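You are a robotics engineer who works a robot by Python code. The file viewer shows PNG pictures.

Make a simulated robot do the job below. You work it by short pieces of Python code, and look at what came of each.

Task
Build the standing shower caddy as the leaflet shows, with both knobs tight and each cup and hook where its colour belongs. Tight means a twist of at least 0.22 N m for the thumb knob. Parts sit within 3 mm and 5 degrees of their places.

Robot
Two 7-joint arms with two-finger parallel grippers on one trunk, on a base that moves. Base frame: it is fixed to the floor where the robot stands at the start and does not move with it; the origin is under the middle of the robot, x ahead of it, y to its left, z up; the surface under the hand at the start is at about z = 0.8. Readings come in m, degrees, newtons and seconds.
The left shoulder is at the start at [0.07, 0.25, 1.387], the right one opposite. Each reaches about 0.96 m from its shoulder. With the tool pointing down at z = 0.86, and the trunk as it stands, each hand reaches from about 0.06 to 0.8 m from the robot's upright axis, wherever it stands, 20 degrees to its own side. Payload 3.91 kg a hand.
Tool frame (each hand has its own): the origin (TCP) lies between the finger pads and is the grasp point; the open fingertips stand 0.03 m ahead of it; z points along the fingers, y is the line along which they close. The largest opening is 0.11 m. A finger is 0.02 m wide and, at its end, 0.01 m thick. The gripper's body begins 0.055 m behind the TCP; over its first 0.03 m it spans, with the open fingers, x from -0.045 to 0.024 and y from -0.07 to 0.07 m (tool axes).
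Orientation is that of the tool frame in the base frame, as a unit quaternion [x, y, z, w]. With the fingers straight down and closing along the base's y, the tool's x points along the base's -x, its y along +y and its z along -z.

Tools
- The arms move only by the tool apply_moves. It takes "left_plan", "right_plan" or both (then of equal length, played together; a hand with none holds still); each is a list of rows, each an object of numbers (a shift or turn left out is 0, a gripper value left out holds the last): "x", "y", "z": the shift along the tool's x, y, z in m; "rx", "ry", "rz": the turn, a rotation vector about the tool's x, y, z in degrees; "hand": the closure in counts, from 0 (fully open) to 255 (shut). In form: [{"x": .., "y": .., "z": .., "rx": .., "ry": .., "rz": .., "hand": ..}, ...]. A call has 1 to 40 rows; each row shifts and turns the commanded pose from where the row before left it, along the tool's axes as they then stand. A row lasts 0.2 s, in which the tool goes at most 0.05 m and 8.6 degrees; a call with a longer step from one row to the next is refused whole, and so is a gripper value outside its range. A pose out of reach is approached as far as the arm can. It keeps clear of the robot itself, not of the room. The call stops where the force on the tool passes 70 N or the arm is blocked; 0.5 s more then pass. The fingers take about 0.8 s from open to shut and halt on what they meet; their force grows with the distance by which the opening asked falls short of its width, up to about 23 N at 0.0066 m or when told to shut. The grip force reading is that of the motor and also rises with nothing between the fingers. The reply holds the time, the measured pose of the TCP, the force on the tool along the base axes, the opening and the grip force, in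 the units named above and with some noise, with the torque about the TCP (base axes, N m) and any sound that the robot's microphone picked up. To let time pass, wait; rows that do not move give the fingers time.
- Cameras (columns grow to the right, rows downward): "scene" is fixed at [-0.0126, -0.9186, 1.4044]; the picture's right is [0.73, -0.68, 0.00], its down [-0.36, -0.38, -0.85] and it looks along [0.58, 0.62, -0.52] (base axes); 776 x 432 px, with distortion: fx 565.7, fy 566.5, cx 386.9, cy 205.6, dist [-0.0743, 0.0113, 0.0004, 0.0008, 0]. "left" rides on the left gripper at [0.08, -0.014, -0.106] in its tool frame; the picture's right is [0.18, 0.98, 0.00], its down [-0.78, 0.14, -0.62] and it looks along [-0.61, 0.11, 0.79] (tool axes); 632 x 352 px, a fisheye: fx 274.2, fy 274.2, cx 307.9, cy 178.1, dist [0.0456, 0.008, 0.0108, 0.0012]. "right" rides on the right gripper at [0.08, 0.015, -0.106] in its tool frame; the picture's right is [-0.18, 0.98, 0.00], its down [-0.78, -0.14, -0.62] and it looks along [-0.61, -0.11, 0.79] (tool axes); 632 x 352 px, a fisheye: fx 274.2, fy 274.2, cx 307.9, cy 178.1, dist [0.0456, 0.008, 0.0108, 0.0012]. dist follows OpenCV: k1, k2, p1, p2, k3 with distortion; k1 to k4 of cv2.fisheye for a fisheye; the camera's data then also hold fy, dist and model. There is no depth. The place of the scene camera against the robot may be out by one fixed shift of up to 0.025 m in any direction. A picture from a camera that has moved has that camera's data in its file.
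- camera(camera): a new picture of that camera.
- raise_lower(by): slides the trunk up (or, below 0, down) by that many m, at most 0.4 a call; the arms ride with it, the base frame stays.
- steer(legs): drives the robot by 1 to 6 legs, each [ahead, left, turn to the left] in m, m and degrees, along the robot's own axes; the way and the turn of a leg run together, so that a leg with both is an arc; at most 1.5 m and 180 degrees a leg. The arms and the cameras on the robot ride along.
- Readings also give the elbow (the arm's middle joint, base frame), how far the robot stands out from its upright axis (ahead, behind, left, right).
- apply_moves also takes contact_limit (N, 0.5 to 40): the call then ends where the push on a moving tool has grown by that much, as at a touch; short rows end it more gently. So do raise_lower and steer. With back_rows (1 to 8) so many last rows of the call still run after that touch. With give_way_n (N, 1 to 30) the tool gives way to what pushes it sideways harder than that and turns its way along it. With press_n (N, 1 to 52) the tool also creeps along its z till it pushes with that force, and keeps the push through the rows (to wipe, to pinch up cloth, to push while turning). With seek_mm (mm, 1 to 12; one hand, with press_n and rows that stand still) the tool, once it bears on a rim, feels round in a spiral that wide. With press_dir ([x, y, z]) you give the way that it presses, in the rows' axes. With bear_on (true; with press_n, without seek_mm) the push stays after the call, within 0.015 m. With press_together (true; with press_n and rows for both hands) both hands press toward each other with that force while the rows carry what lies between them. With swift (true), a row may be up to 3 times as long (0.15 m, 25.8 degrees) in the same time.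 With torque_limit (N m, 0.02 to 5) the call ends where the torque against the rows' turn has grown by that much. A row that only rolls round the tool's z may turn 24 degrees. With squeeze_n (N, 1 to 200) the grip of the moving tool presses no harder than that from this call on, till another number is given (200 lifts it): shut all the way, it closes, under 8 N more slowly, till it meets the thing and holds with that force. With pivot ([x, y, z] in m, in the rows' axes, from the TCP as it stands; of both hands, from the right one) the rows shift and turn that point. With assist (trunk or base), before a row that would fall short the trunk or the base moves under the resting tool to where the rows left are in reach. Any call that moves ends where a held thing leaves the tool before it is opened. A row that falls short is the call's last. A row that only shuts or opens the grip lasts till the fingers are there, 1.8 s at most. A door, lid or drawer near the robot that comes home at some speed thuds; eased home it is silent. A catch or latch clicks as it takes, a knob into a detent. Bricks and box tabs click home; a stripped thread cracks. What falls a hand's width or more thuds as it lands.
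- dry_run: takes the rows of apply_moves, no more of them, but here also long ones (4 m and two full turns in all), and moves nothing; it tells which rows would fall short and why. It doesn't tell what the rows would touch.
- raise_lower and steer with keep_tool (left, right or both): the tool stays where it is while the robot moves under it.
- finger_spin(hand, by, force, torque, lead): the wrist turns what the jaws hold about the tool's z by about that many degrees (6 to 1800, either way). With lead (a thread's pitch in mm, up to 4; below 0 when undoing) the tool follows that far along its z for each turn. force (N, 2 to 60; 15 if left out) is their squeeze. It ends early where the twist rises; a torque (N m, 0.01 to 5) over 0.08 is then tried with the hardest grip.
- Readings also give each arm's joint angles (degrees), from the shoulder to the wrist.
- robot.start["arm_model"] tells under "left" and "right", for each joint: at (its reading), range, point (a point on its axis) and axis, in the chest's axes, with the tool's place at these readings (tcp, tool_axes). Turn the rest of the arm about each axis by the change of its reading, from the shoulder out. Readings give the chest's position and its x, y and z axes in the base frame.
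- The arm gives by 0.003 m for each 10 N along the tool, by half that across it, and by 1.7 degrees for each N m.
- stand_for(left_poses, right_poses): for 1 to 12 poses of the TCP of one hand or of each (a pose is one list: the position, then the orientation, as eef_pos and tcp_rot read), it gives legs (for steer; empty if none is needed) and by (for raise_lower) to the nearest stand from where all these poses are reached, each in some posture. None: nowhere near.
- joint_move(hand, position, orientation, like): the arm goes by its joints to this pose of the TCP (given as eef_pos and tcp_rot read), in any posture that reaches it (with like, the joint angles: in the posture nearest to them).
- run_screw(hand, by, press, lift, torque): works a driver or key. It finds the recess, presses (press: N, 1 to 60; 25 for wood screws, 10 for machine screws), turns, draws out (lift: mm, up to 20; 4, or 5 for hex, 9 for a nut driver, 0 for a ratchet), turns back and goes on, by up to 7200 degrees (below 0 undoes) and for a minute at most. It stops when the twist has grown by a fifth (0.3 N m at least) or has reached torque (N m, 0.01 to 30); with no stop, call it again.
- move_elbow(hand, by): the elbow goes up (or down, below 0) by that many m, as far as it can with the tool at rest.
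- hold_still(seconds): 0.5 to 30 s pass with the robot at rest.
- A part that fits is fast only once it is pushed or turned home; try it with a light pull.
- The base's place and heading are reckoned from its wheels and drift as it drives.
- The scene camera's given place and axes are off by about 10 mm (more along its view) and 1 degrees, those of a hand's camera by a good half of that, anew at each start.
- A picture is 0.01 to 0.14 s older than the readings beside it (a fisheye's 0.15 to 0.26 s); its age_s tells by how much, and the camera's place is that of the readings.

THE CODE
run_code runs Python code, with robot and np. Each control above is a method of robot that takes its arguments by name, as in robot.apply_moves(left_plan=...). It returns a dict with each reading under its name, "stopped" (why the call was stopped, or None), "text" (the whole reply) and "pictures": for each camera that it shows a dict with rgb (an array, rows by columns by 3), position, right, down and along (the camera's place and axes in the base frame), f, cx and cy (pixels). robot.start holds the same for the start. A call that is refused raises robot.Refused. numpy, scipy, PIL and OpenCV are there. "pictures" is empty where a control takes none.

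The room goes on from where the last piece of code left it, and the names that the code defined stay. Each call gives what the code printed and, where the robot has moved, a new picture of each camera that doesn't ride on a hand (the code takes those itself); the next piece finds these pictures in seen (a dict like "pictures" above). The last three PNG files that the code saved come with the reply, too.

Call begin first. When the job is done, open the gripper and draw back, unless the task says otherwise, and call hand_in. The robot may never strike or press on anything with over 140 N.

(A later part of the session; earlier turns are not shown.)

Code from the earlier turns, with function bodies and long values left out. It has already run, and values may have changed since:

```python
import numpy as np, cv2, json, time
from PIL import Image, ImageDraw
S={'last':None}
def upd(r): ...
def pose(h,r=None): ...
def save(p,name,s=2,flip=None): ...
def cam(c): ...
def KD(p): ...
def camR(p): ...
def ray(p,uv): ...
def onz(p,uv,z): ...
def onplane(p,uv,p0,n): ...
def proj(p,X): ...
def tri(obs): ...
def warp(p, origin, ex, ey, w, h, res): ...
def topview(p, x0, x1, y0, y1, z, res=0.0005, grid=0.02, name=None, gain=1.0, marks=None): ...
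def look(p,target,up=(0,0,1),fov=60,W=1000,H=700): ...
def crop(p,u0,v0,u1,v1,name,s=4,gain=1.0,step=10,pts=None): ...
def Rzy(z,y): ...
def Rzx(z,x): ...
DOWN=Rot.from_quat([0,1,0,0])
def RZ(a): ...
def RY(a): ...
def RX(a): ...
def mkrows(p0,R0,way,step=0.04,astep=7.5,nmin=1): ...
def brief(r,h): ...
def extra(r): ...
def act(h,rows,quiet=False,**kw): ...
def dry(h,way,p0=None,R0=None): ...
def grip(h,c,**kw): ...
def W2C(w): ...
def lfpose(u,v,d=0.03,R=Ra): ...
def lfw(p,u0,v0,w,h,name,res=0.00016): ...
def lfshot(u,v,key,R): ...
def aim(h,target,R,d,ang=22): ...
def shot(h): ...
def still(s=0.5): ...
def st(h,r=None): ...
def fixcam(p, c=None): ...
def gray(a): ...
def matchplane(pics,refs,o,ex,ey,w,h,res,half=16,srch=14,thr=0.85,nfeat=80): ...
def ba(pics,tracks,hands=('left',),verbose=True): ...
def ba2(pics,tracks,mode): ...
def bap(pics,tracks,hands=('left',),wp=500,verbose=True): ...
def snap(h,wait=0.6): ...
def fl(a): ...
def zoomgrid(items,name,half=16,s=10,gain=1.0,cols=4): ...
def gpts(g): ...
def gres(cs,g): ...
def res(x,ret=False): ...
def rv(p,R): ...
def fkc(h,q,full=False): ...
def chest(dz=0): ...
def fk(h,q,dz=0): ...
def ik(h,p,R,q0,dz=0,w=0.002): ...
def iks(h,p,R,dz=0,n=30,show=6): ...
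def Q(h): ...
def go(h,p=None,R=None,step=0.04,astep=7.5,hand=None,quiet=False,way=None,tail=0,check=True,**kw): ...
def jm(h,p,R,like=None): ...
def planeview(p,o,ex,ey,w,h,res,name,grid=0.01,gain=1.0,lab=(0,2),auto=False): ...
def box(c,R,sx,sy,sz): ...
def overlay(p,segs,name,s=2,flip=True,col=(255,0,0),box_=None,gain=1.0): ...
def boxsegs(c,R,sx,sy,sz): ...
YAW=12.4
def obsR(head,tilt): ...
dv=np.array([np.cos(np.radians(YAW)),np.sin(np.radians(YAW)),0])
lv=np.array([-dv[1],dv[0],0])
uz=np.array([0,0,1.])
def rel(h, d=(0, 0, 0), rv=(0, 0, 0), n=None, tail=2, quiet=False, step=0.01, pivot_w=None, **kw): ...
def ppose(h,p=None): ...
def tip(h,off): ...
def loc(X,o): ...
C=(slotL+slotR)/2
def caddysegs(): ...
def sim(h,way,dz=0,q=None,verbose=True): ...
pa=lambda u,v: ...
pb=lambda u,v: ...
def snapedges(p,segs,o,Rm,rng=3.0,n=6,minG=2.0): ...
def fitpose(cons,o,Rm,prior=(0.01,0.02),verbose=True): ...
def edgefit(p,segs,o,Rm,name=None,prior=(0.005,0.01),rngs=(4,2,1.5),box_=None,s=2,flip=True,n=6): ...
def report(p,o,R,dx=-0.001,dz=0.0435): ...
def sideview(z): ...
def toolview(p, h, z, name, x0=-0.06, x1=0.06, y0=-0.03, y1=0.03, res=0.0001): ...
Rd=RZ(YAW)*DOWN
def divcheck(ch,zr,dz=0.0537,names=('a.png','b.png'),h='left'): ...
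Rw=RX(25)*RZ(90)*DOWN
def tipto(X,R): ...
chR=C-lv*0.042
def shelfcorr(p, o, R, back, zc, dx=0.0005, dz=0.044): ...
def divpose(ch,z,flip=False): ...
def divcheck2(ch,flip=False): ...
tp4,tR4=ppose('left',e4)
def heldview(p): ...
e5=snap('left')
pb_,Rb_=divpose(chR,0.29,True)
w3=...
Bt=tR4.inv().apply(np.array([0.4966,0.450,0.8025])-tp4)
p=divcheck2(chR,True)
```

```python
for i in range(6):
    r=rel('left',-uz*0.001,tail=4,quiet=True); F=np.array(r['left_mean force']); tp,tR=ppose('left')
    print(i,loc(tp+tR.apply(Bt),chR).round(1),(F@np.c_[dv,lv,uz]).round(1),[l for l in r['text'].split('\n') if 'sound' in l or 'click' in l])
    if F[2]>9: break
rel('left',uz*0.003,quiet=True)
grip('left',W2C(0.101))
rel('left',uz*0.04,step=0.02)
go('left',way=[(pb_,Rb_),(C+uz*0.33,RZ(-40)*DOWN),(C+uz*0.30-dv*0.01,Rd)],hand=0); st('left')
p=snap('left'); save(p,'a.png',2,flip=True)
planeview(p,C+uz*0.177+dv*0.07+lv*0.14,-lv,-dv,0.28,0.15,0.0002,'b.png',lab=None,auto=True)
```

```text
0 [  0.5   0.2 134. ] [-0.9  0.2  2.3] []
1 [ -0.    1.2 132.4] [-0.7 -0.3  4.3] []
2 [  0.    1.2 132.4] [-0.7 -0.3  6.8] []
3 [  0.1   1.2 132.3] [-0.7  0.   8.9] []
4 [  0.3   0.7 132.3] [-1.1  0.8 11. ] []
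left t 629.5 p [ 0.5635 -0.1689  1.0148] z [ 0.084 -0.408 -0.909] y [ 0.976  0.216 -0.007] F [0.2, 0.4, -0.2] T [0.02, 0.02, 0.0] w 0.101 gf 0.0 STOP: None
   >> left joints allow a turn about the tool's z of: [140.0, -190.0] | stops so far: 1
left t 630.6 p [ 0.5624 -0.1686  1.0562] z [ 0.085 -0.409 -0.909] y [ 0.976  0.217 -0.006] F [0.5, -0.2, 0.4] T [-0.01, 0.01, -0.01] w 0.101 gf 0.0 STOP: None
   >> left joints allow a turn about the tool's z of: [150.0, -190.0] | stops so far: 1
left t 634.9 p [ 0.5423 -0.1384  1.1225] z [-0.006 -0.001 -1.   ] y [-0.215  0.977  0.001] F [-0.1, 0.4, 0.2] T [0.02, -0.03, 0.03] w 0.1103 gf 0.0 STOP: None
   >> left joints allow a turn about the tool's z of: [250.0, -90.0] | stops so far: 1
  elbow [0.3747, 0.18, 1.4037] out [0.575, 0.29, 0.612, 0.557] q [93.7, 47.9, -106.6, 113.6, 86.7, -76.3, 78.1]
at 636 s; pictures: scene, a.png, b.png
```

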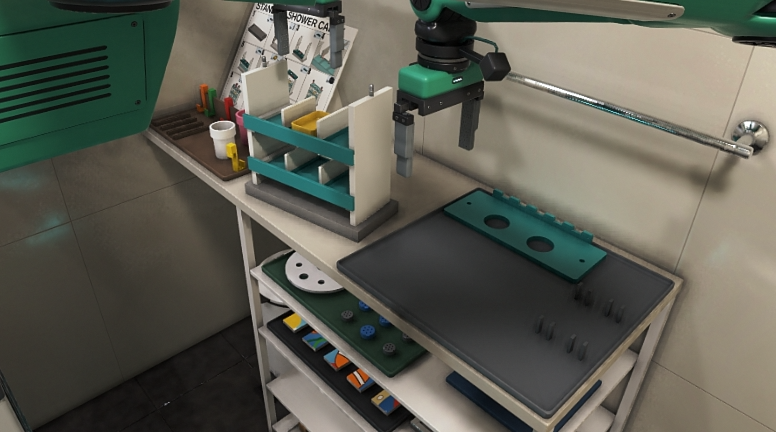

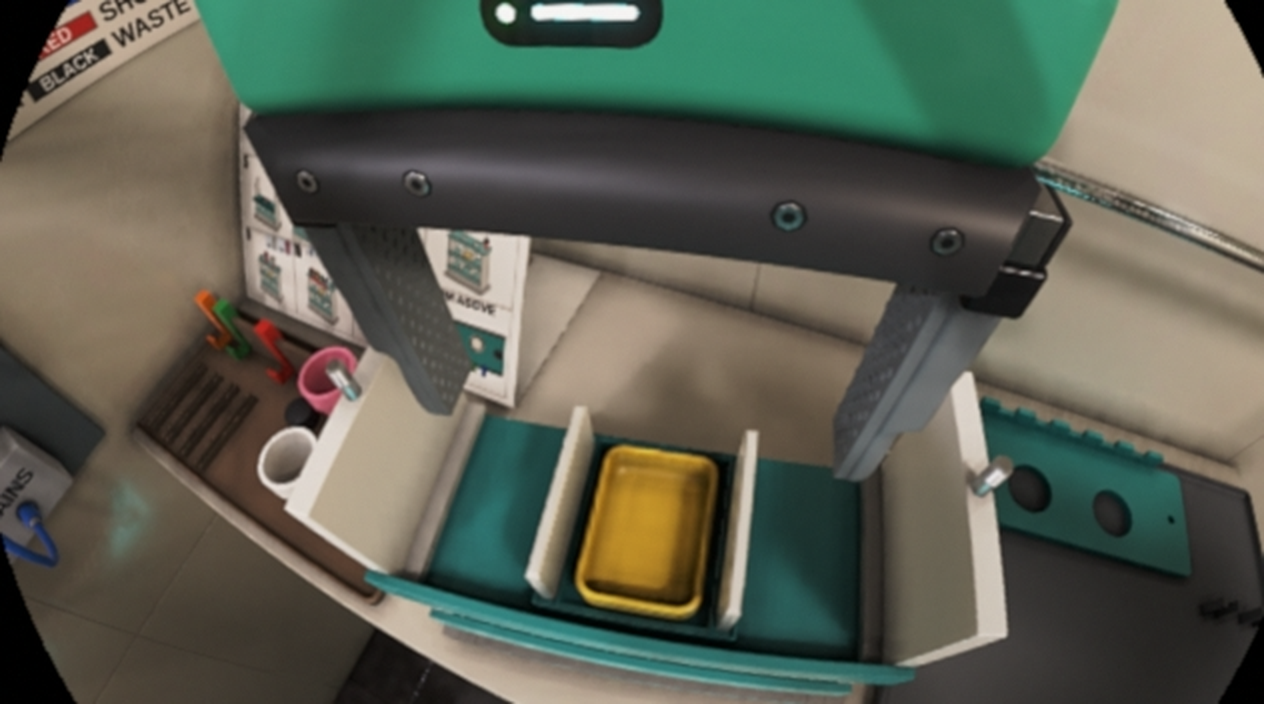

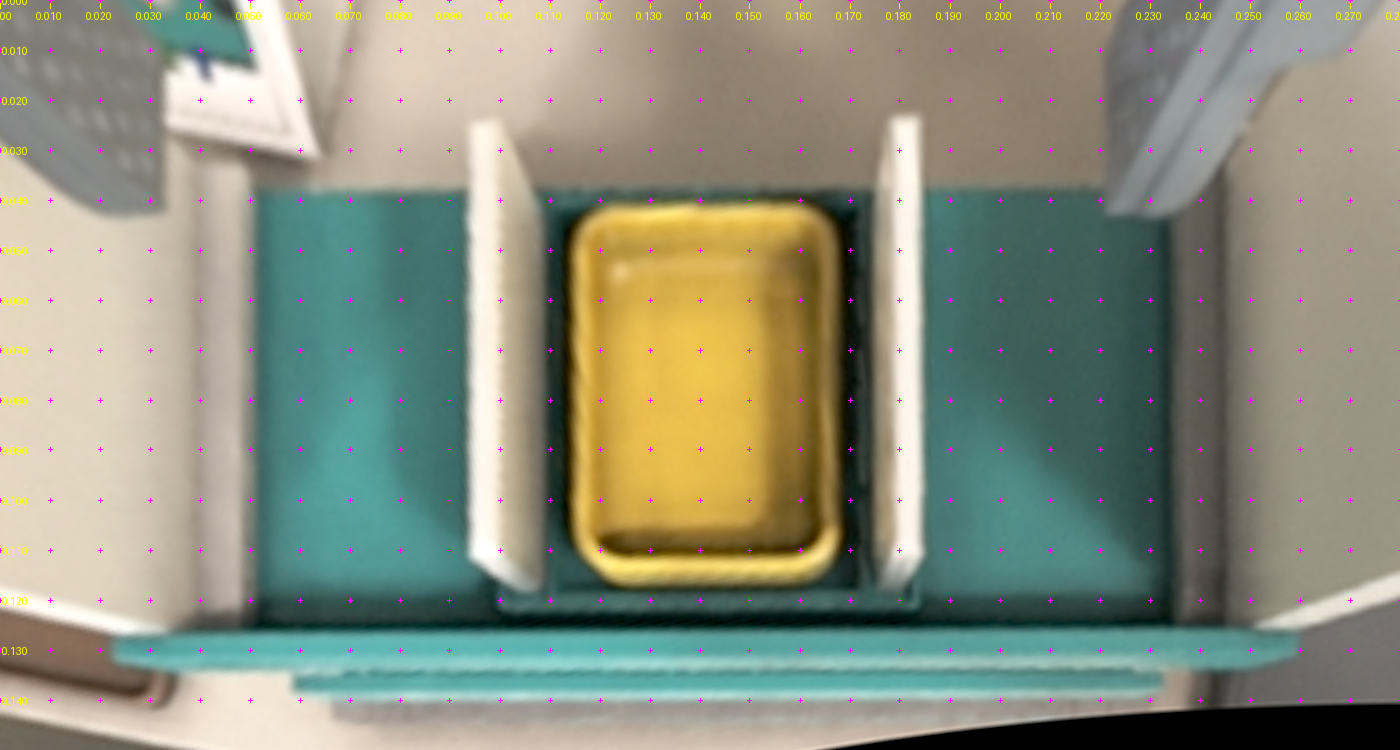

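```python
Ro=obsR(YAW,8)
po=C-dv*0.135+uz*0.125
wv=[(C-dv*0.12+uz*0.30,RZ(YAW)*RY(-25)*DOWN),(C-dv*0.16+uz*0.20,obsR(YAW,30)),(po,Ro)]
print(wv[0][1].as_matrix().round(2),wv[1][1].as_matrix().round(2))
sim('left',wv)
Ro2=RZ(YAW)*RY(-50)*DOWN; print(Ro2.as_matrix().round(2))
```

```text
[[-0.89 -0.21  0.41]
 [-0.19  0.98  0.09]
 [-0.42  0.   -0.91]] [[ 0.49  0.21  0.85]
 [ 0.11 -0.98  0.19]
 [ 0.87 -0.   -0.5 ]]
  q [  90.   48. -111.  141.   50.  -85.  111.] err 0.0 elbow [0.372 0.181 1.385]
  q [  80.   20. -146.  136.    5. -114.  -31.] err 0.29 elbow [0.46  0.025 1.309]
  q [  48.   34. -125.  114.  -41. -114.  -57.] err 0.0 elbow [0.338 0.104 1.154]
  max elbow y 0.19
[[-0.63 -0.21  0.75]
 [-0.14  0.98  0.16]
 [-0.77  0.   -0.64]]
at 636 s; pictures: none, as the robot has not moved
```

```python
Ro2=RZ(YAW)*RY(-50)*DOWN
wv=[(C-dv*0.10+uz*0.30,RZ(YAW)*RY(-25)*DOWN),(C-dv*0.105+uz*0.215,Ro2)]
sim('left',wv)
go('left',way=wv); st('left')
p=snap('left'); save(p,'a.png',2,flip=True); print(loc(p['position'],C))
planeview(p,C+uz*0.20-dv*0.044+lv*0.07,-lv,-uz,0.14,0.14,0.00013,'b.png',lab=None,auto=True)
```

```text
q [  91.   49. -111.  139.   51.  -83.  108.] err 0.0 elbow [0.369 0.184 1.388]
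  q [  76.   40. -125.  136.    6.  -97.  124.] err 0.0 elbow [0.393 0.143 1.302]
  max elbow y 0.19
left t 637.7 p [ 0.4531 -0.1573  1.04  ] z [ 0.755  0.166 -0.635] y [-0.215  0.977 -0.001] F [-0.2, 0.4, 0.2] T [0.03, 0.03, 0.01] w 0.1103 gf 0.1 STOP: None
   >> left joints allow a turn about the tool's z of: [320.0, -150.0] | stops so far: 1
  elbow [0.4039, 0.1357, 1.3141] out [0.548, 0.29, 0.57, 0.557] q [79.0, 38.5, -128.7, 136.5, 6.9, -98.3, 127.8]
[-234.0687  -18.6118  222.9752]
at 638 s; pictures: scene, a.png, b.png
```

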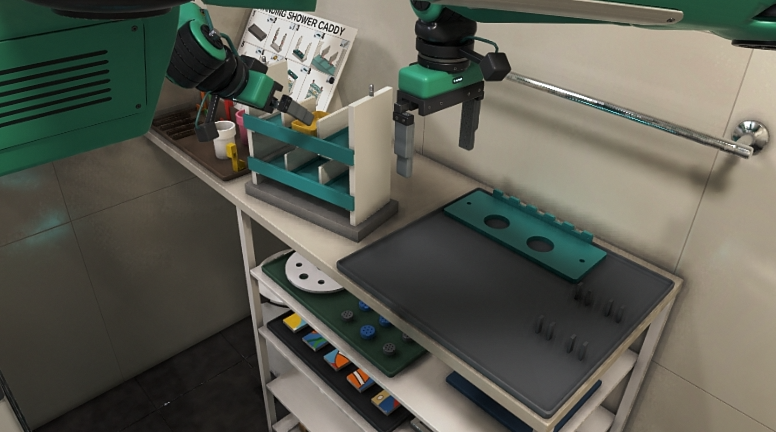

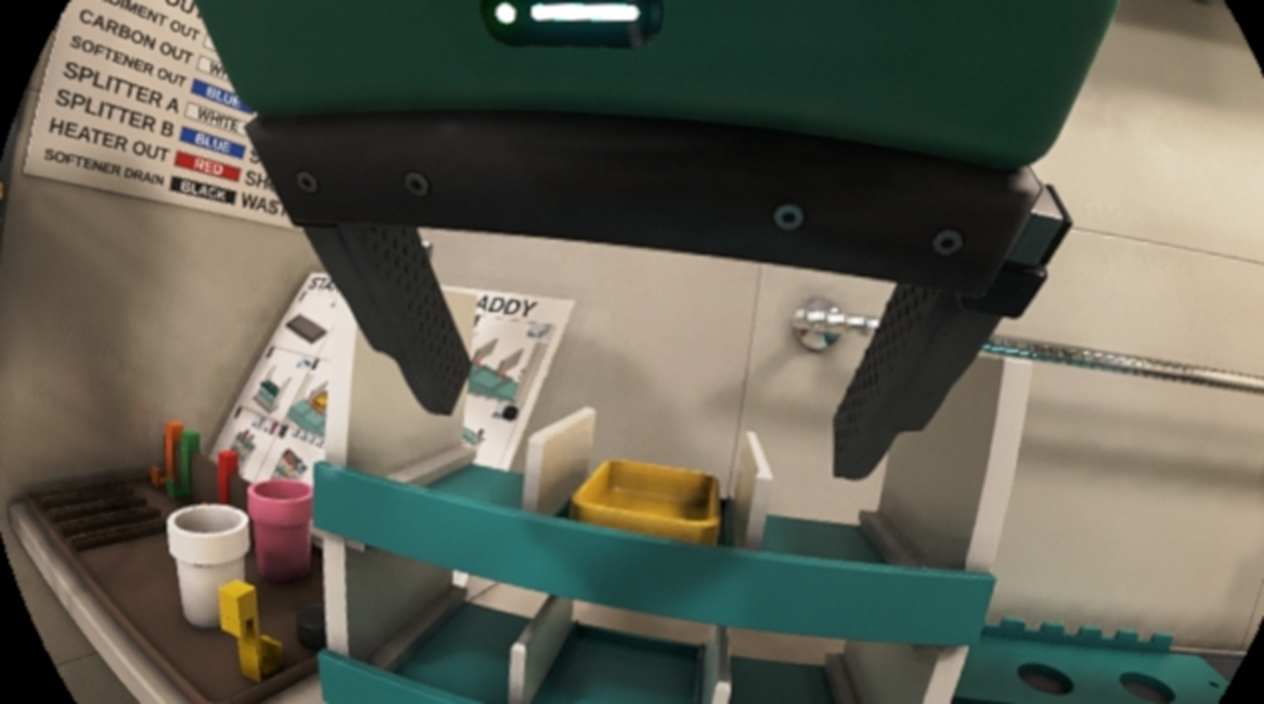

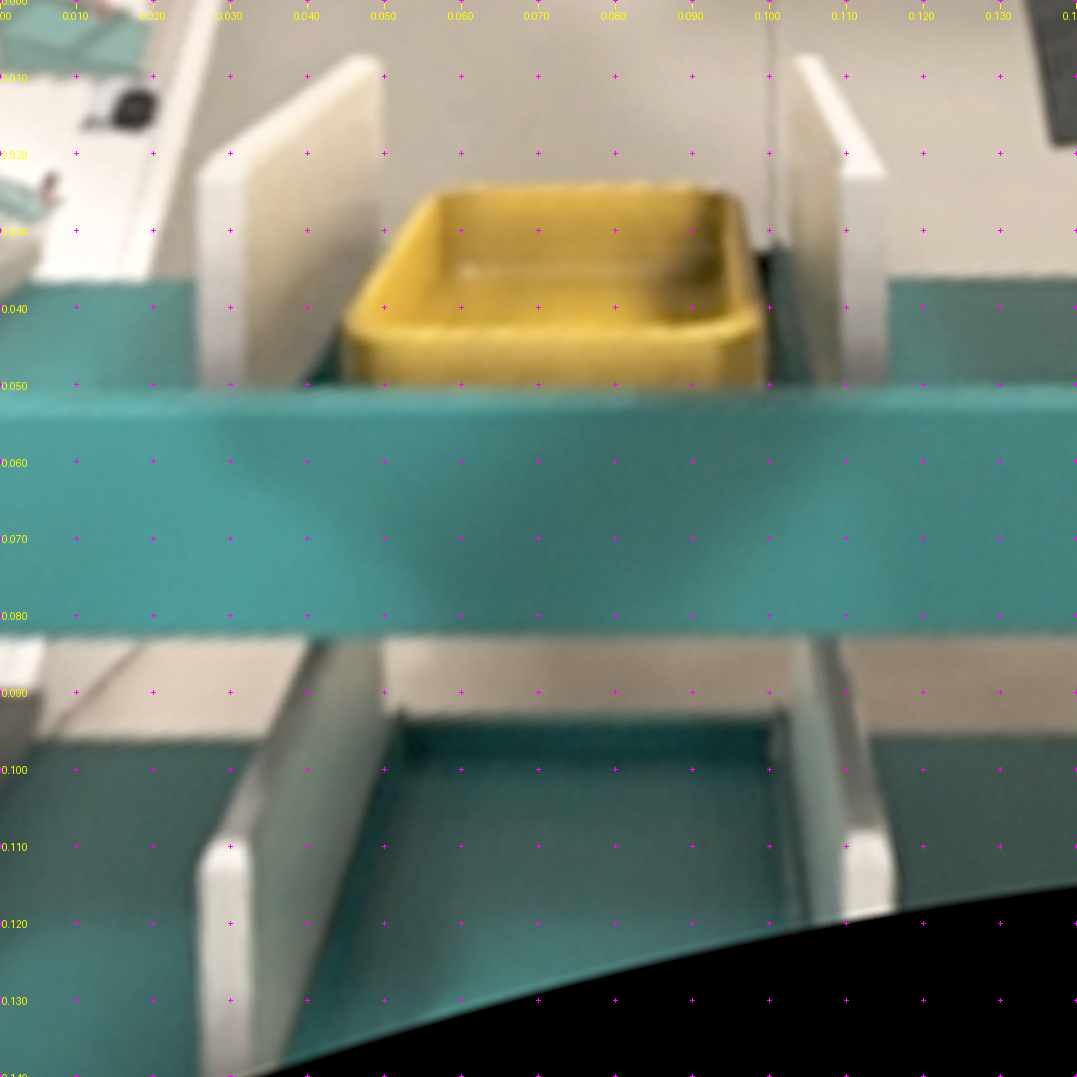

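```python
go('left',way=[wv[0],(C-dv*0.05+uz*0.335,Rd),(np.array([0.50,0.16,1.16]),DOWN)]); st('left')
wv2=[(np.array([0.66,-0.475,1.0]),DOWN)]
sim('right',wv2)
go('right',way=wv2); st('right')
t1=snap('right'); save(t1,'a.png',2,flip=True)
planeview(t1,[0.86,-0.30,0.812],[0,-1,0],[-1,0,0],0.35,0.20,0.00025,'b.png',lab=(1,0),auto=True)
```

```text
left t 642.5 p [0.5011 0.1578 1.1571] z [-0.002 -0.002 -1.   ] y [ 0.002  1.    -0.002] F [-0.5, -0.3, 0.4] T [-0.02, 0.0, 0.01] w 0.1103 gf 0.0 STOP: None
   >> left joints allow a turn about the tool's z of: [190.0, -140.0] | stops so far: 1
  elbow [0.1554, 0.2905, 1.3934] out [0.548, 0.29, 0.717, 0.555] q [99.5, 83.5, -106.1, 108.4, 88.9, -83.3, 24.8]
  q [ 75.  26. -97.  80.  79. -75.  56.] err 0.0 elbow [ 0.445 -0.759  1.292]
  max elbow y -0.759
right t 645.5 p [ 0.6606 -0.4742  1.    ] z [-0.002  0.004 -1.   ] y [0.004 1.    0.004] F [0.8, -0.3, -0.2] T [-0.01, -0.02, 0.01] w 0.1097 gf 0.0 STOP: None
   >> right joints allow a turn about the tool's z of: [120.0, -230.0] | stops so far: 1
  elbow [0.4434, -0.7648, 1.2884] out [0.694, 0.29, 0.717, 0.486] q [75.5, 26.5, -96.9, 81.0, 78.9, -74.7, 56.9]
at 646 s; pictures: scene, a.png, b.png
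```

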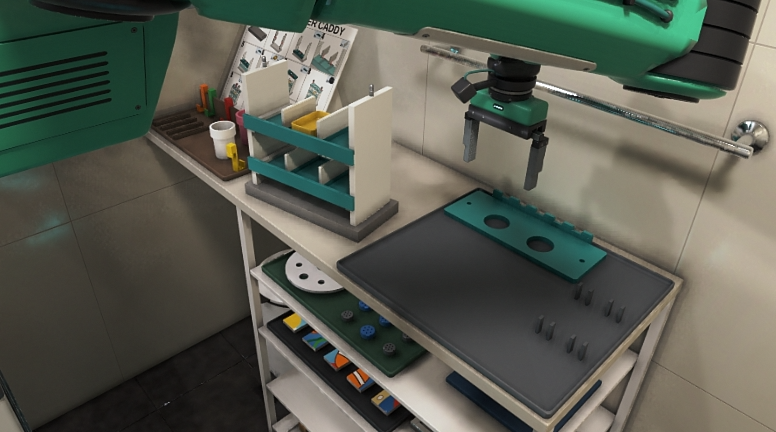

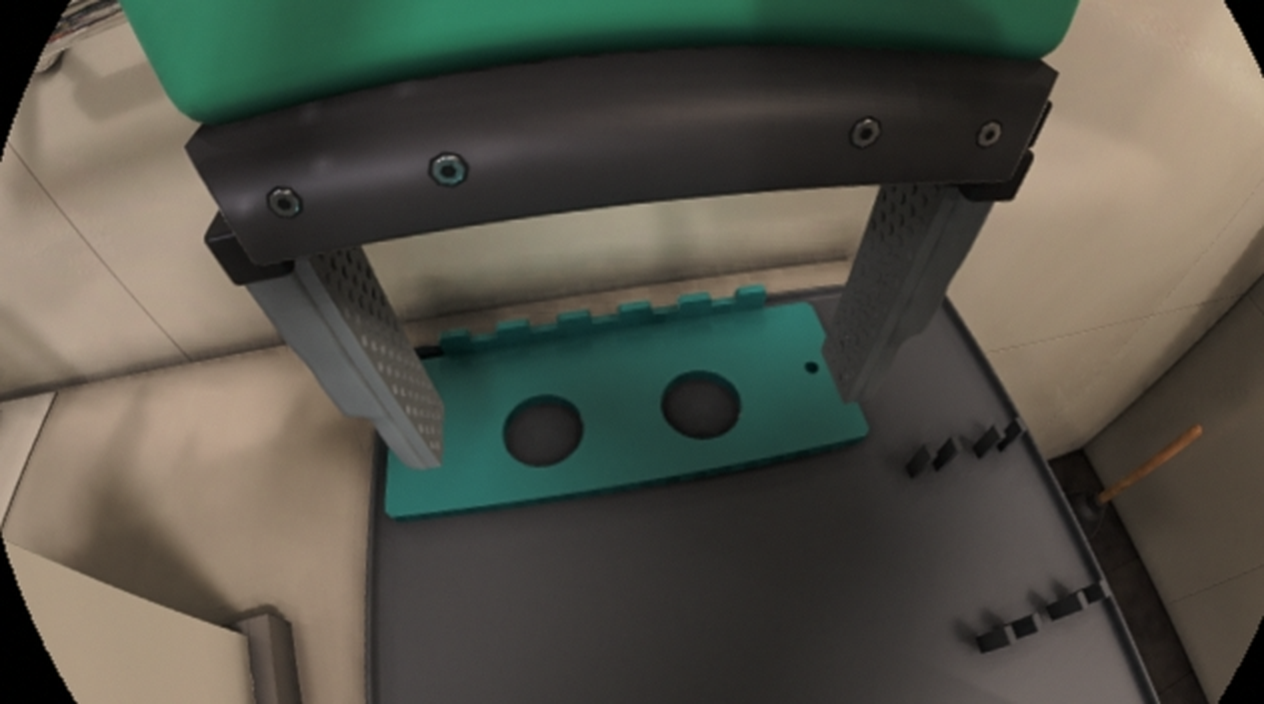

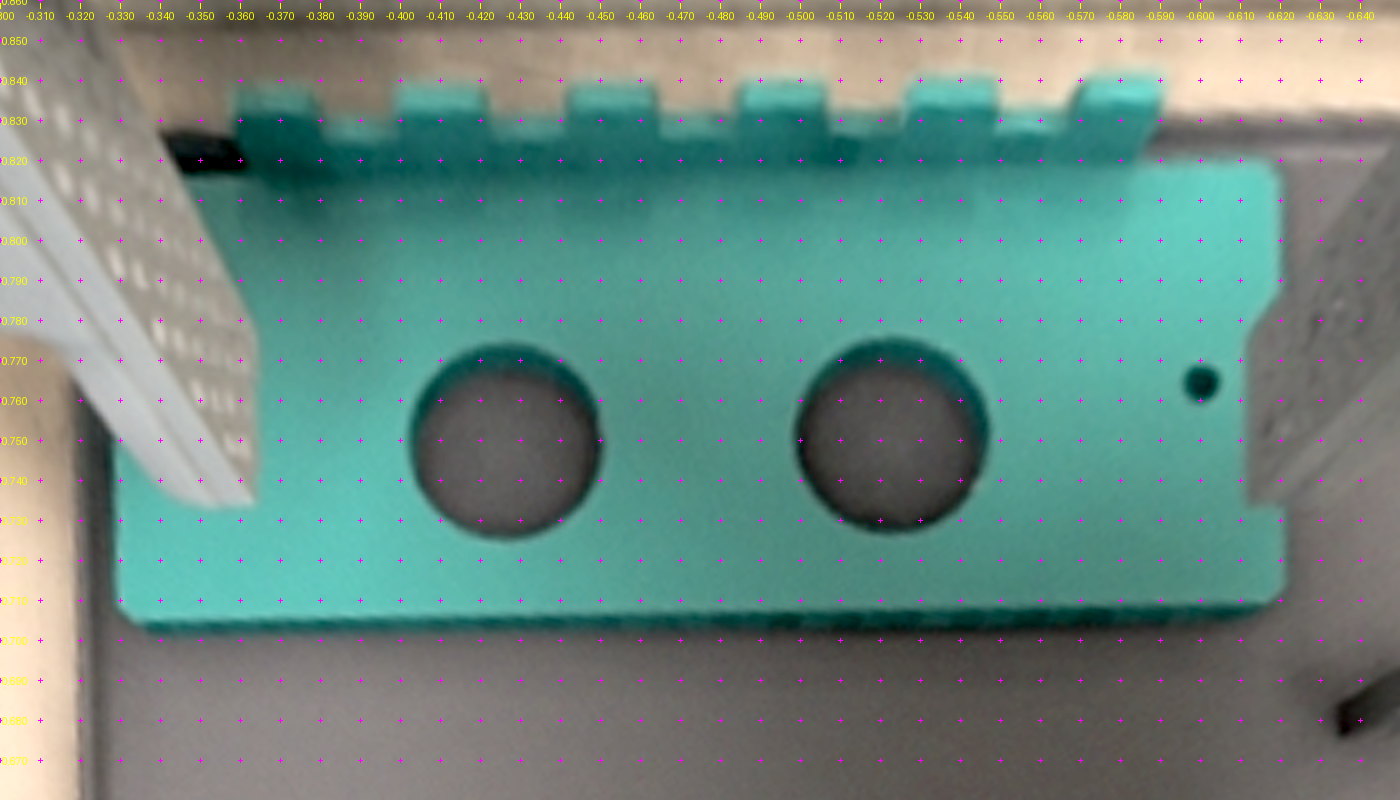

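```python
Rt=RZ(0.8)*RY(-20)*DOWN
H0=np.array([0.7503,-0.4747,0.8145])
def tipat(X,R): return np.array(X)-R.apply([0,0,0.03])
wv2=[(np.array([0.68,-0.475,0.93]),Rt),(tipat(H0+uz*0.03,Rt),Rt)]
q=sim('right',wv2+[(tipat(H0-uz*0.006,Rt),Rt)])
print(fk('right',q)[2].round(3))
go('right',way=wv2[:1],hand=W2C(0.07))
go('right',*wv2[1],contact_limit=4,tail=2); st('right')
t2=snap('right'); save(t2,'a.png',2,flip=True)
planeview(t2,[0.86,-0.30,0.8145],[0,-1,0],[-1,0,0],0.35,0.20,0.00025,'b.png',lab=(1,0),auto=True)
```

```text
q [  69.   27. -101.   82.   53.  -59.   69.] err 0.0 elbow [ 0.43  -0.762  1.253]
  q [  65.   18. -100.   60.   58.  -51.   57.] err 0.0 elbow [ 0.438 -0.705  1.221]
  q [  62.   15. -100.   54.   58.  -47.   55.] err 0.0 elbow [ 0.433 -0.686  1.201]
  max elbow y -0.686
[[ 0.089 -0.525  1.386]
 [ 0.089 -0.601  1.386]
 [ 0.191 -0.632  1.332]
 [ 0.433 -0.686  1.201]
 [ 0.519 -0.629  1.139]
 [ 0.675 -0.476  1.015]
 [ 0.694 -0.475  0.964]]
right t 647.2 p [ 0.6786 -0.4745  0.9306] z [ 0.343 -0.002 -0.939] y [-0.009  1.    -0.006] F [0.0, -0.3, -0.3] T [-0.02, -0.01, 0.02] w 0.0694 gf 0.1 STOP: None
   >> right joints allow a turn about the tool's z of: [160.0, -260.0] | stops so far: 1
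right t 651.1 p [ 0.7394 -0.4751  0.8712] z [ 0.345  0.007 -0.939] y [-0.02  1.    0.  ] F [-0.6, -0.2, 0.7] T [0.0, 0.01, 0.02] w 0.0694 gf 0.1 STOP: None
   >> right joints allow a turn about the tool's z of: [160.0, -240.0] | stops so far: 1
  elbow [0.4399, -0.7108, 1.2214] out [0.742, 0.29, 0.718, 0.437] q [65.8, 18.4, -101.7, 61.7, 57.8, -50.3, 58.5]
at 652 s; pictures: scene, a.png, b.png
```

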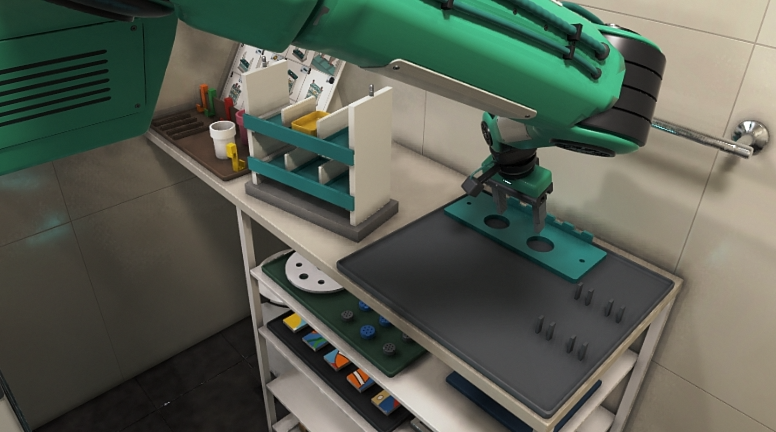

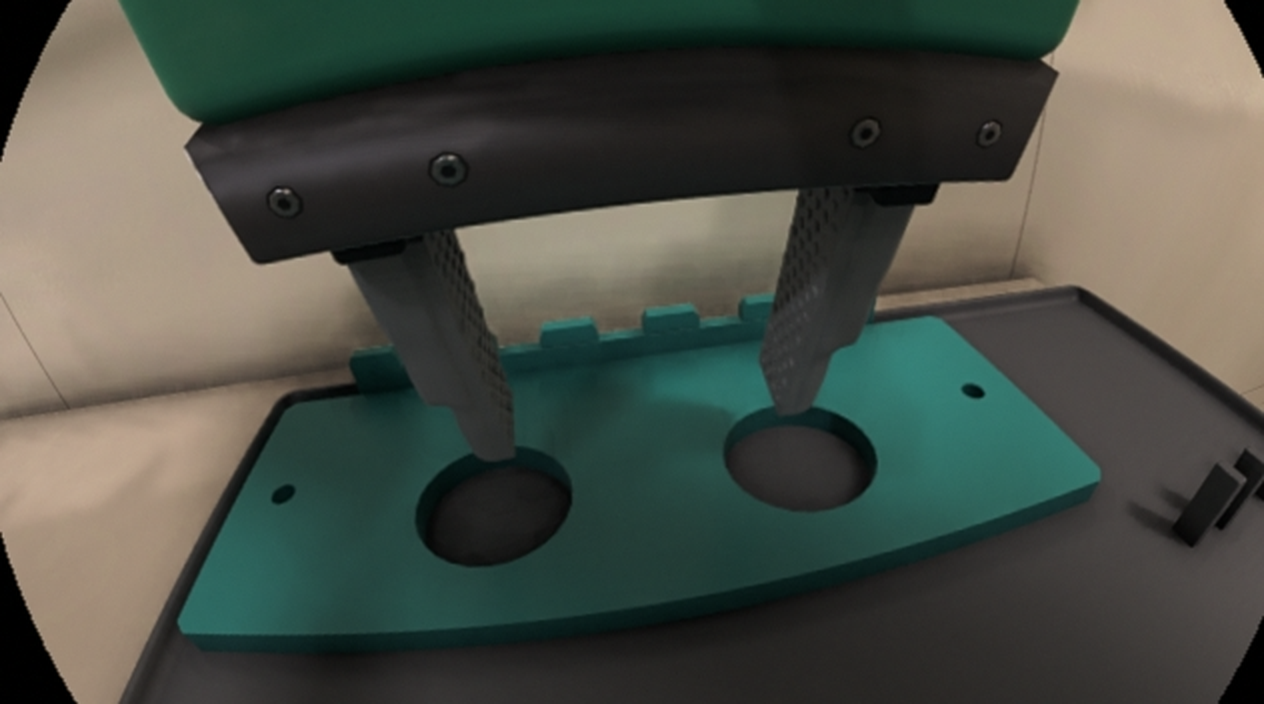

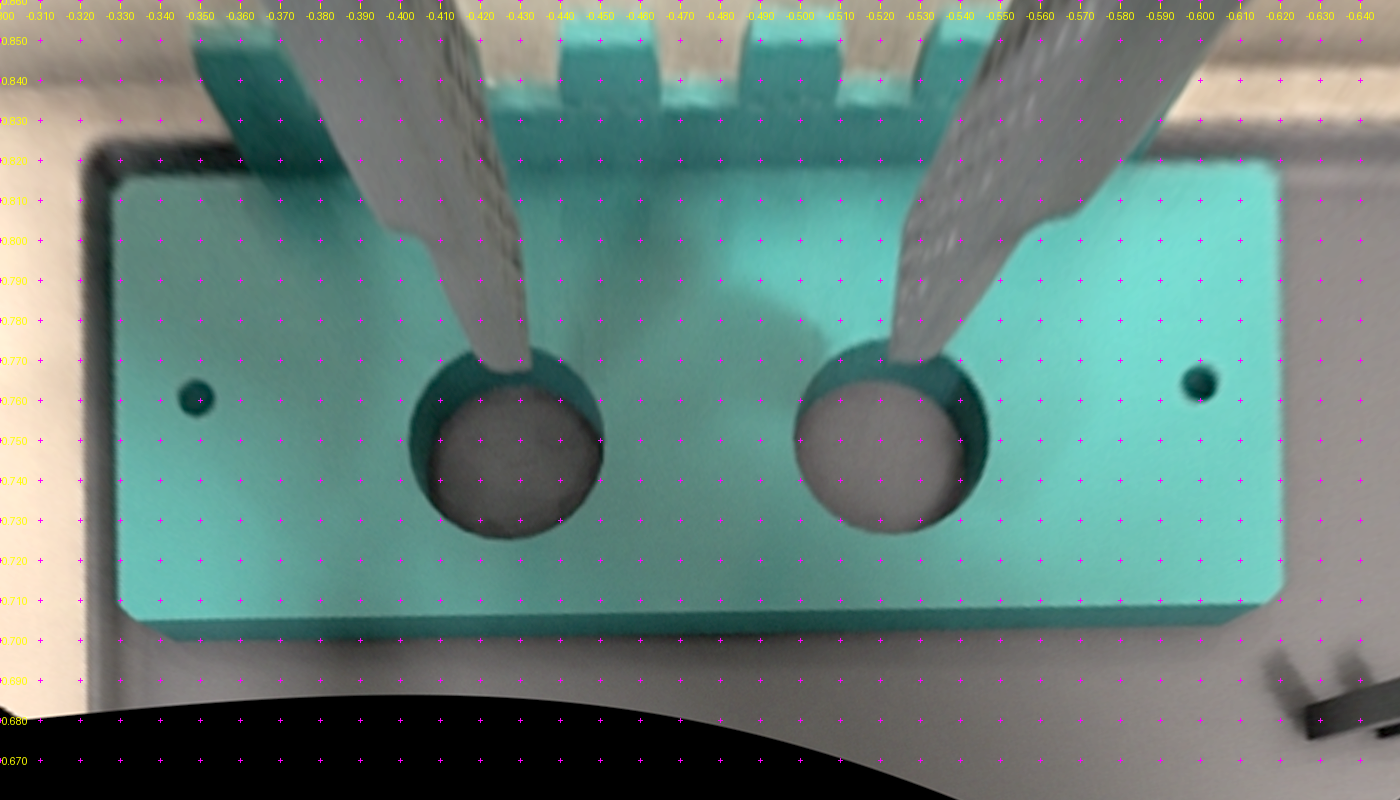

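```python
print(tip('right',[0,0,0.03]))
rel('right',[0.0,0.0,-0.04],contact_limit=3,step=0.004)
print(tip('right',[0,0,0.03]))
rel('right',[0,0,0.0015],quiet=True)
grip('right',255)
t3=snap('right'); save(t3,'a.png',2,flip=True)
```

```text
[ 0.7497 -0.4759  0.8427]
right t 654.5 p [ 0.7411 -0.4749  0.8381] z [ 0.344  0.007 -0.939] y [-0.02  1.    0.  ] F [-0.7, 1.2, 1.0] T [0.07, 0.01, -0.01] w 0.0694 gf 0.3 STOP: stopped in row 11 (right hand): the force on the tool changed by as much as was asked; the commanded pose now lies on the row's line, as far along as the tool got
   >> right joints allow a turn about the tool's z of: [160.0, -230.0] | stops so far: 1 | stopped in row 11 (right hand): the force on the tool changed by as much as was asked; the commanded pose now lies on the row's line, as far along as the tool got
[ 0.7519 -0.4759  0.81  ]
right t 656.3 p [ 0.7409 -0.4738  0.8394] z [ 0.343  0.007 -0.939] y [-0.016  1.     0.001] F [1.2, 1.1, 0.8] T [-0.05, -0.15, -0.04] w 0.0468 gf 22.9 STOP: None
   >> right joints allow a turn about the tool's z of: [160.0, -230.0] | stops so far: 1
at 657 s; pictures: scene, a.png
```

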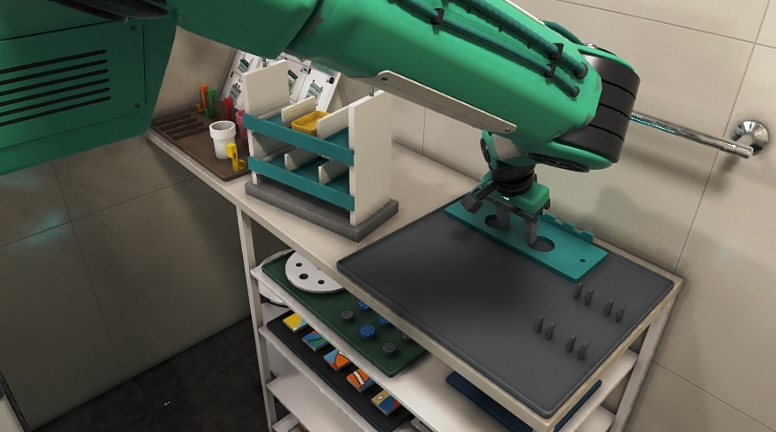

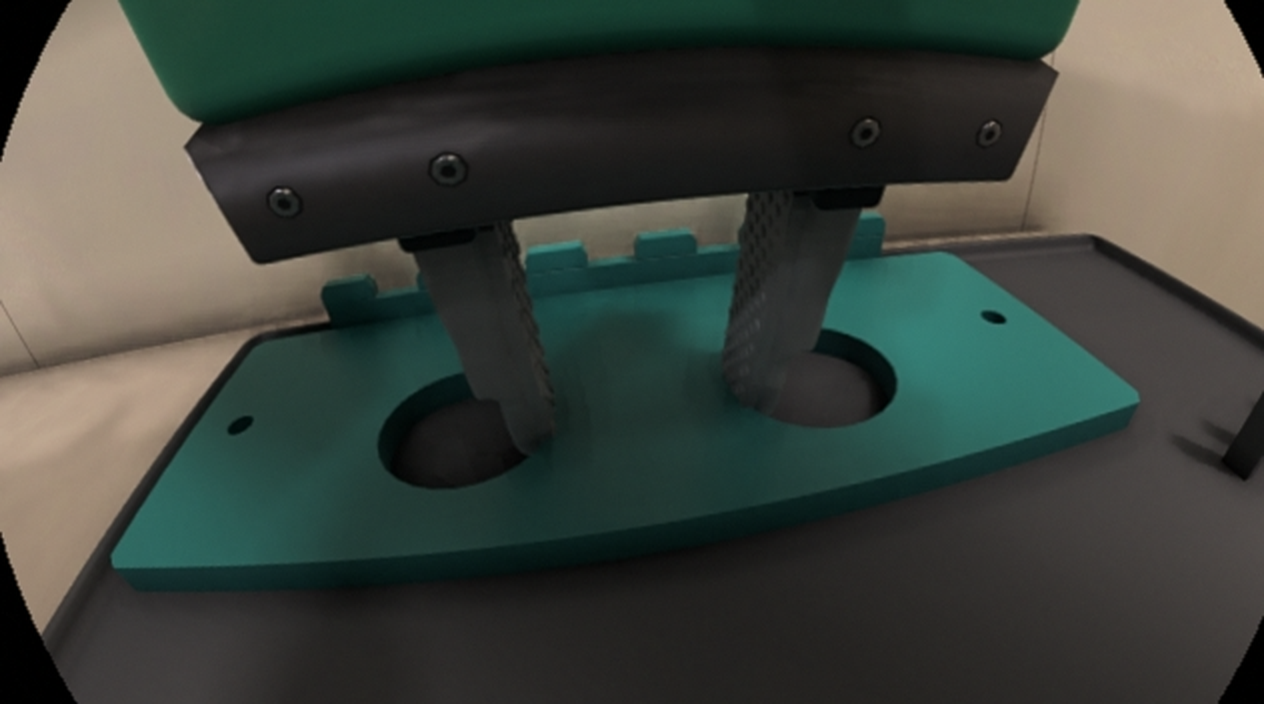

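```python
rel('right',[-0.14,-0.004,0.001],contact_limit=8,step=0.01)
t3=snap('right'); save(t3,'a.png',2,flip=True); st('right')
```

```text
right t 658.0 p [ 0.7365 -0.4755  0.8395] z [ 0.341  0.005 -0.94 ] y [-0.018  1.    -0.001] F [0.5, 0.4, -0.7] T [0.0, 0.11, 0.04] w 0.0465 gf 21.8 STOP: stopped in row 2 (right hand): the force on the tool changed by as much as was asked; the commanded pose now lies on the row's line, as far along as the tool got
   >> right joints allow a turn about the tool's z of: [160.0, -230.0] | stops so far: 1 | stopped in row 2 (right hand): the force on the tool changed by as much as was asked; the commanded pose now lies on the row's line, as far along as the tool got
  elbow [0.4345, -0.6977, 1.2053] out [0.74, 0.29, 0.718, 0.422] q [62.6, 16.3, -100.8, 56.7, 57.1, -48.2, 56.6]
at 659 s; pictures: scene, a.png
```

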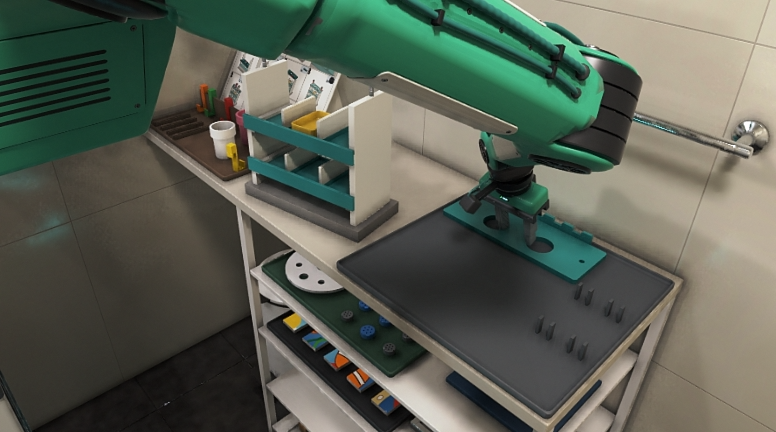

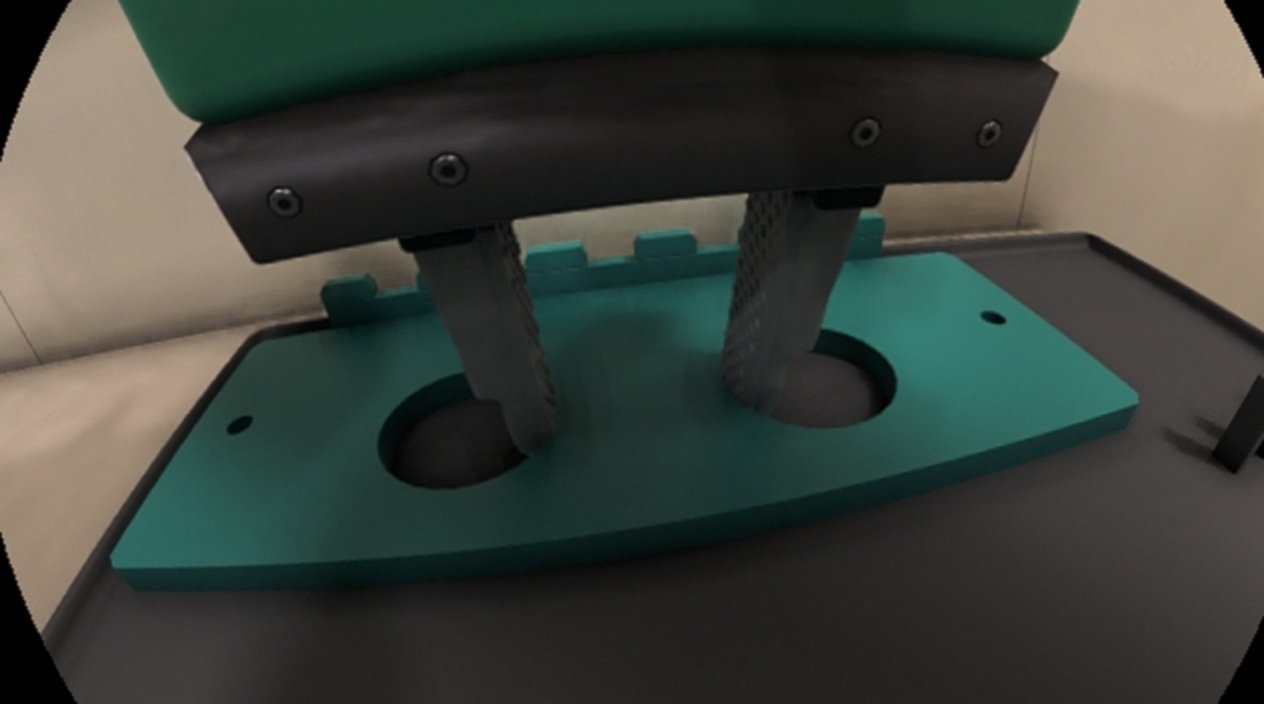

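```python
rel('right',[0,0,0.008],step=0.002,tail=4)
print(S['last']['right_mean force'])
t3=snap('right'); save(t3,'a.png',2,flip=True); st('right')
```

```text
right t 660.5 p [ 0.7368 -0.4751  0.8473] z [ 0.341  0.005 -0.94 ] y [-0.018  1.    -0.001] F [0.4, -0.8, -2.5] T [-0.03, 0.13, 0.01] w 0.0465 gf 22.9 STOP: None
   >> right joints allow a turn about the tool's z of: [160.0, -240.0] | stops so far: 1
[0.17, 0.22, -2.92]
  elbow [0.4334, -0.7011, 1.2103] out [0.739, 0.29, 0.718, 0.427] q [63.1, 17.0, -100.5, 58.3, 56.8, -49.0, 57.2]
at 661 s; pictures: scene, a.png
```

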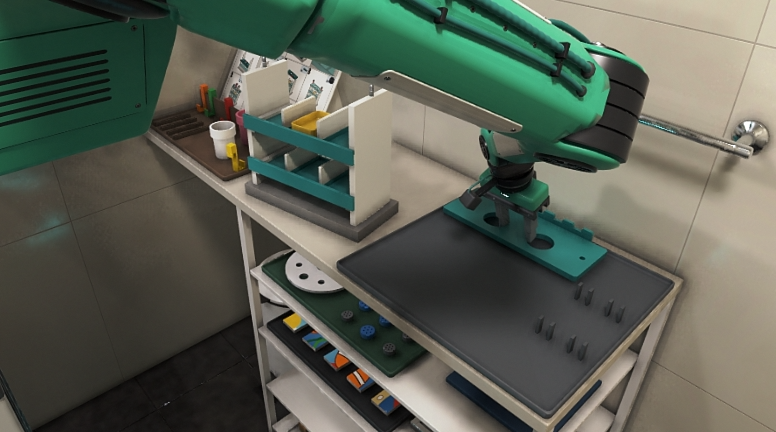

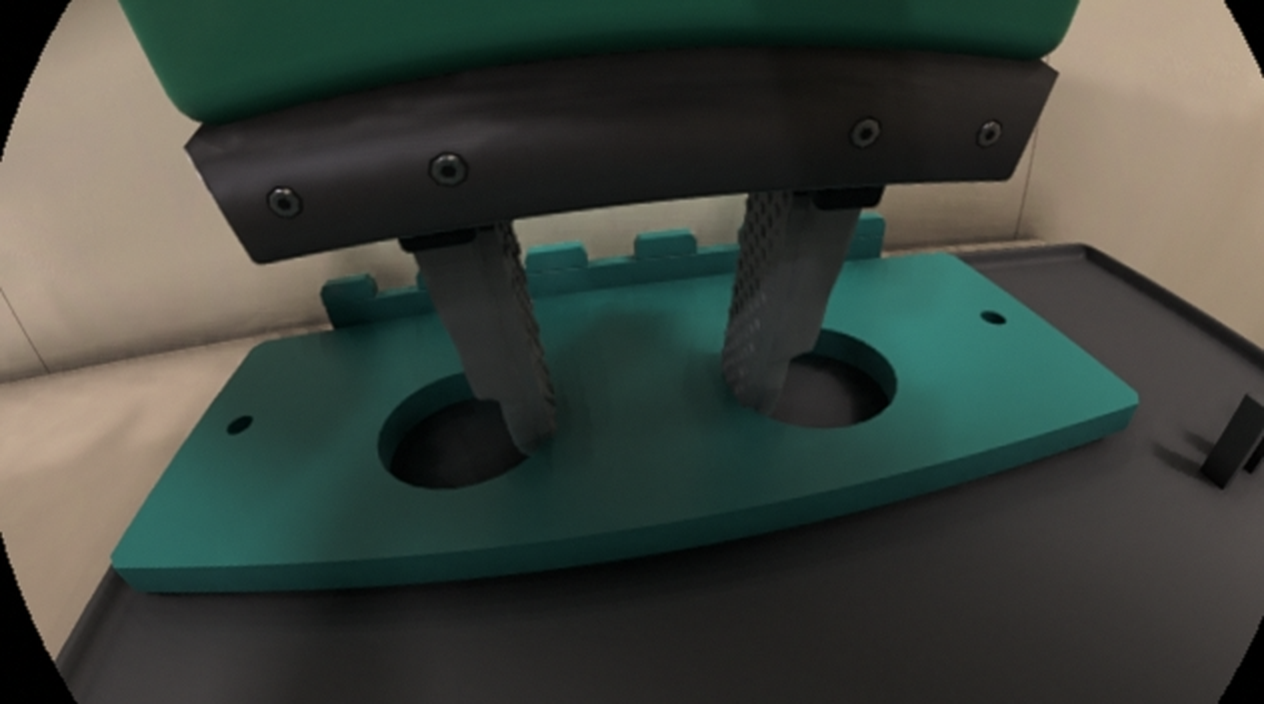

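```python
rel('right',[-0.14,-0.003,0.0],contact_limit=6,step=0.01)
t3=snap('right'); save(t3,'a.png',2,flip=True); print(S['last']['right_mean force'])
rel('right',[0,0,-0.014],contact_limit=4,step=0.002)
print(tip('right',[0,0,0.03]))
```

```text
right t 667.2 p [ 0.5961 -0.4789  0.847 ] z [ 0.341  0.005 -0.94 ] y [-0.018  1.    -0.001] F [0.4, -0.1, -2.1] T [0.03, 0.1, -0.01] w 0.0465 gf 22.5 STOP: None
   >> right joints allow a turn about the tool's z of: [160.0, -280.0] | stops so far: 1
[0.16, 0.31, -2.42]
right t 669.7 p [ 0.5967 -0.4787  0.8388] z [ 0.341  0.005 -0.94 ] y [-0.018  1.    -0.001] F [0.2, 0.1, -2.8] T [0.03, 0.06, 0.01] w 0.0465 gf 22.3 STOP: stopped in row 7 (right hand): the force on the tool changed by as much as was asked; the commanded pose now lies on the row's line, as far along as the tool got
   >> right joints allow a turn about the tool's z of: [160.0, -280.0] | stops so far: 1 | stopped in row 7 (right hand): the force on the tool changed by as much as was asked; the commanded pose now lies on the row's line, as far along as the tool got
[ 0.6083 -0.4793  0.8121]
at 670 s; pictures: scene, a.png
```

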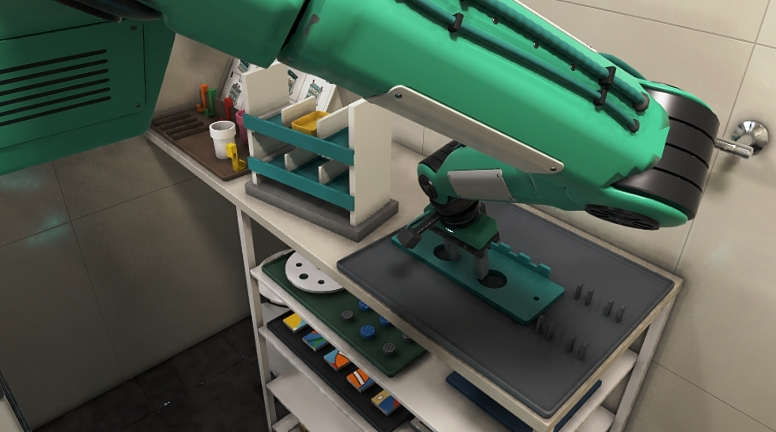

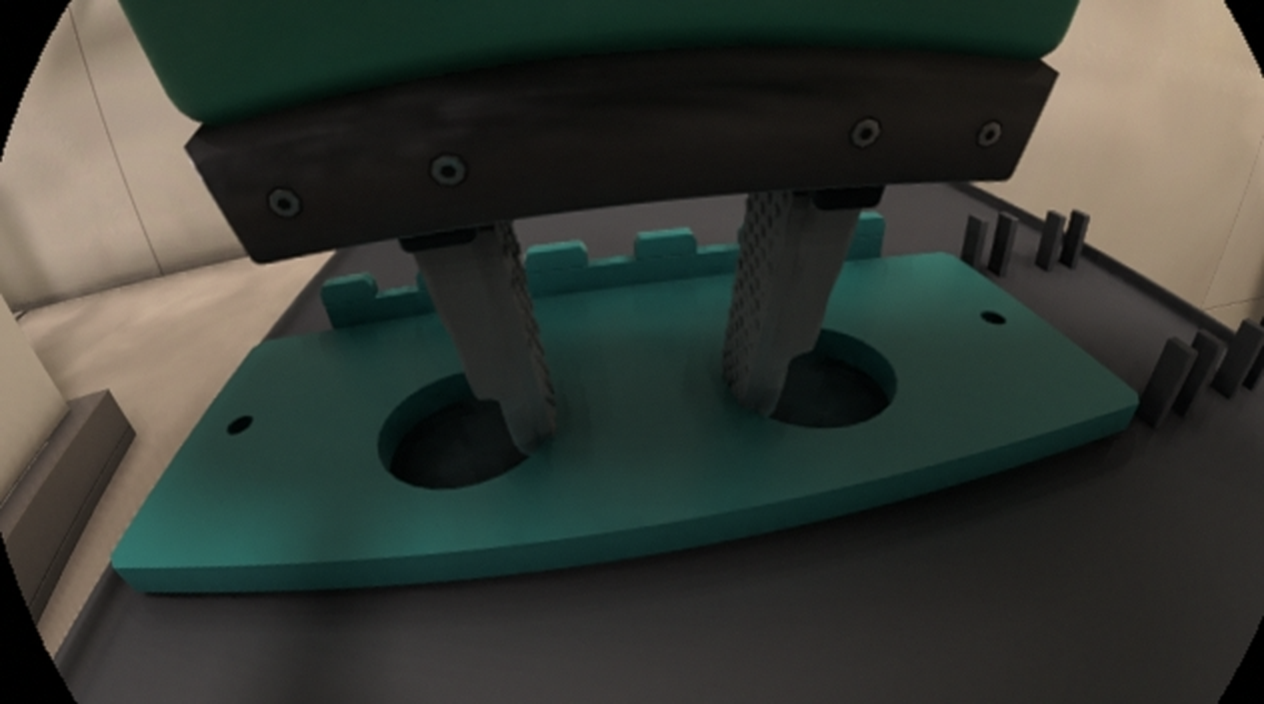

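```python
rel('right',[0,0,-0.001],quiet=True)
grip('right',W2C(0.066))
rel('right',[0,0,0.02])
Rv=RZ(1.0)*DOWN
go('right',[0.6065,-0.479,0.86],Rv,tail=2)
t4=snap('right'); tp,tR=ppose('right',t4); print(tp,tR.as_matrix().round(3))
planeview(t4,[0.70,-0.30,0.8155],[0,-1,0],[-1,0,0],0.35,0.17,0.00025,'b.png',lab=(1,0),auto=True)
```

```text
right t 671.5 p [ 0.5971 -0.4789  0.8391] z [ 0.343  0.009 -0.939] y [-0.017  1.     0.003] F [-0.7, 0.9, -0.3] T [-0.01, 0.01, -0.02] w 0.0659 gf 0.0 STOP: None
   >> right joints allow a turn about the tool's z of: [160.0, -280.0] | stops so far: 1
right t 672.6 p [ 0.5963 -0.4787  0.8595] z [ 0.345  0.009 -0.939] y [-0.017  1.     0.003] F [-0.7, 0.5, -0.2] T [-0.01, 0.02, -0.01] w 0.0659 gf 0.1 STOP: None
   >> right joints allow a turn about the tool's z of: [160.0, -280.0] | stops so far: 1
right t 674.0 p [ 0.6065 -0.4784  0.86  ] z [-0.002 -0.002 -1.   ] y [-0.02   1.    -0.002] F [-0.4, 0.3, -0.5] T [-0.01, 0.03, -0.01] w 0.0659 gf 0.0 STOP: None
   >> right joints allow a turn about the tool's z of: [120.0, -230.0] | stops so far: 1
[ 0.6065 -0.4794  0.858 ] [[-1.    -0.021 -0.   ]
 [-0.021  1.    -0.001]
 [ 0.    -0.001 -1.   ]]
at 675 s; pictures: scene, b.png
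```

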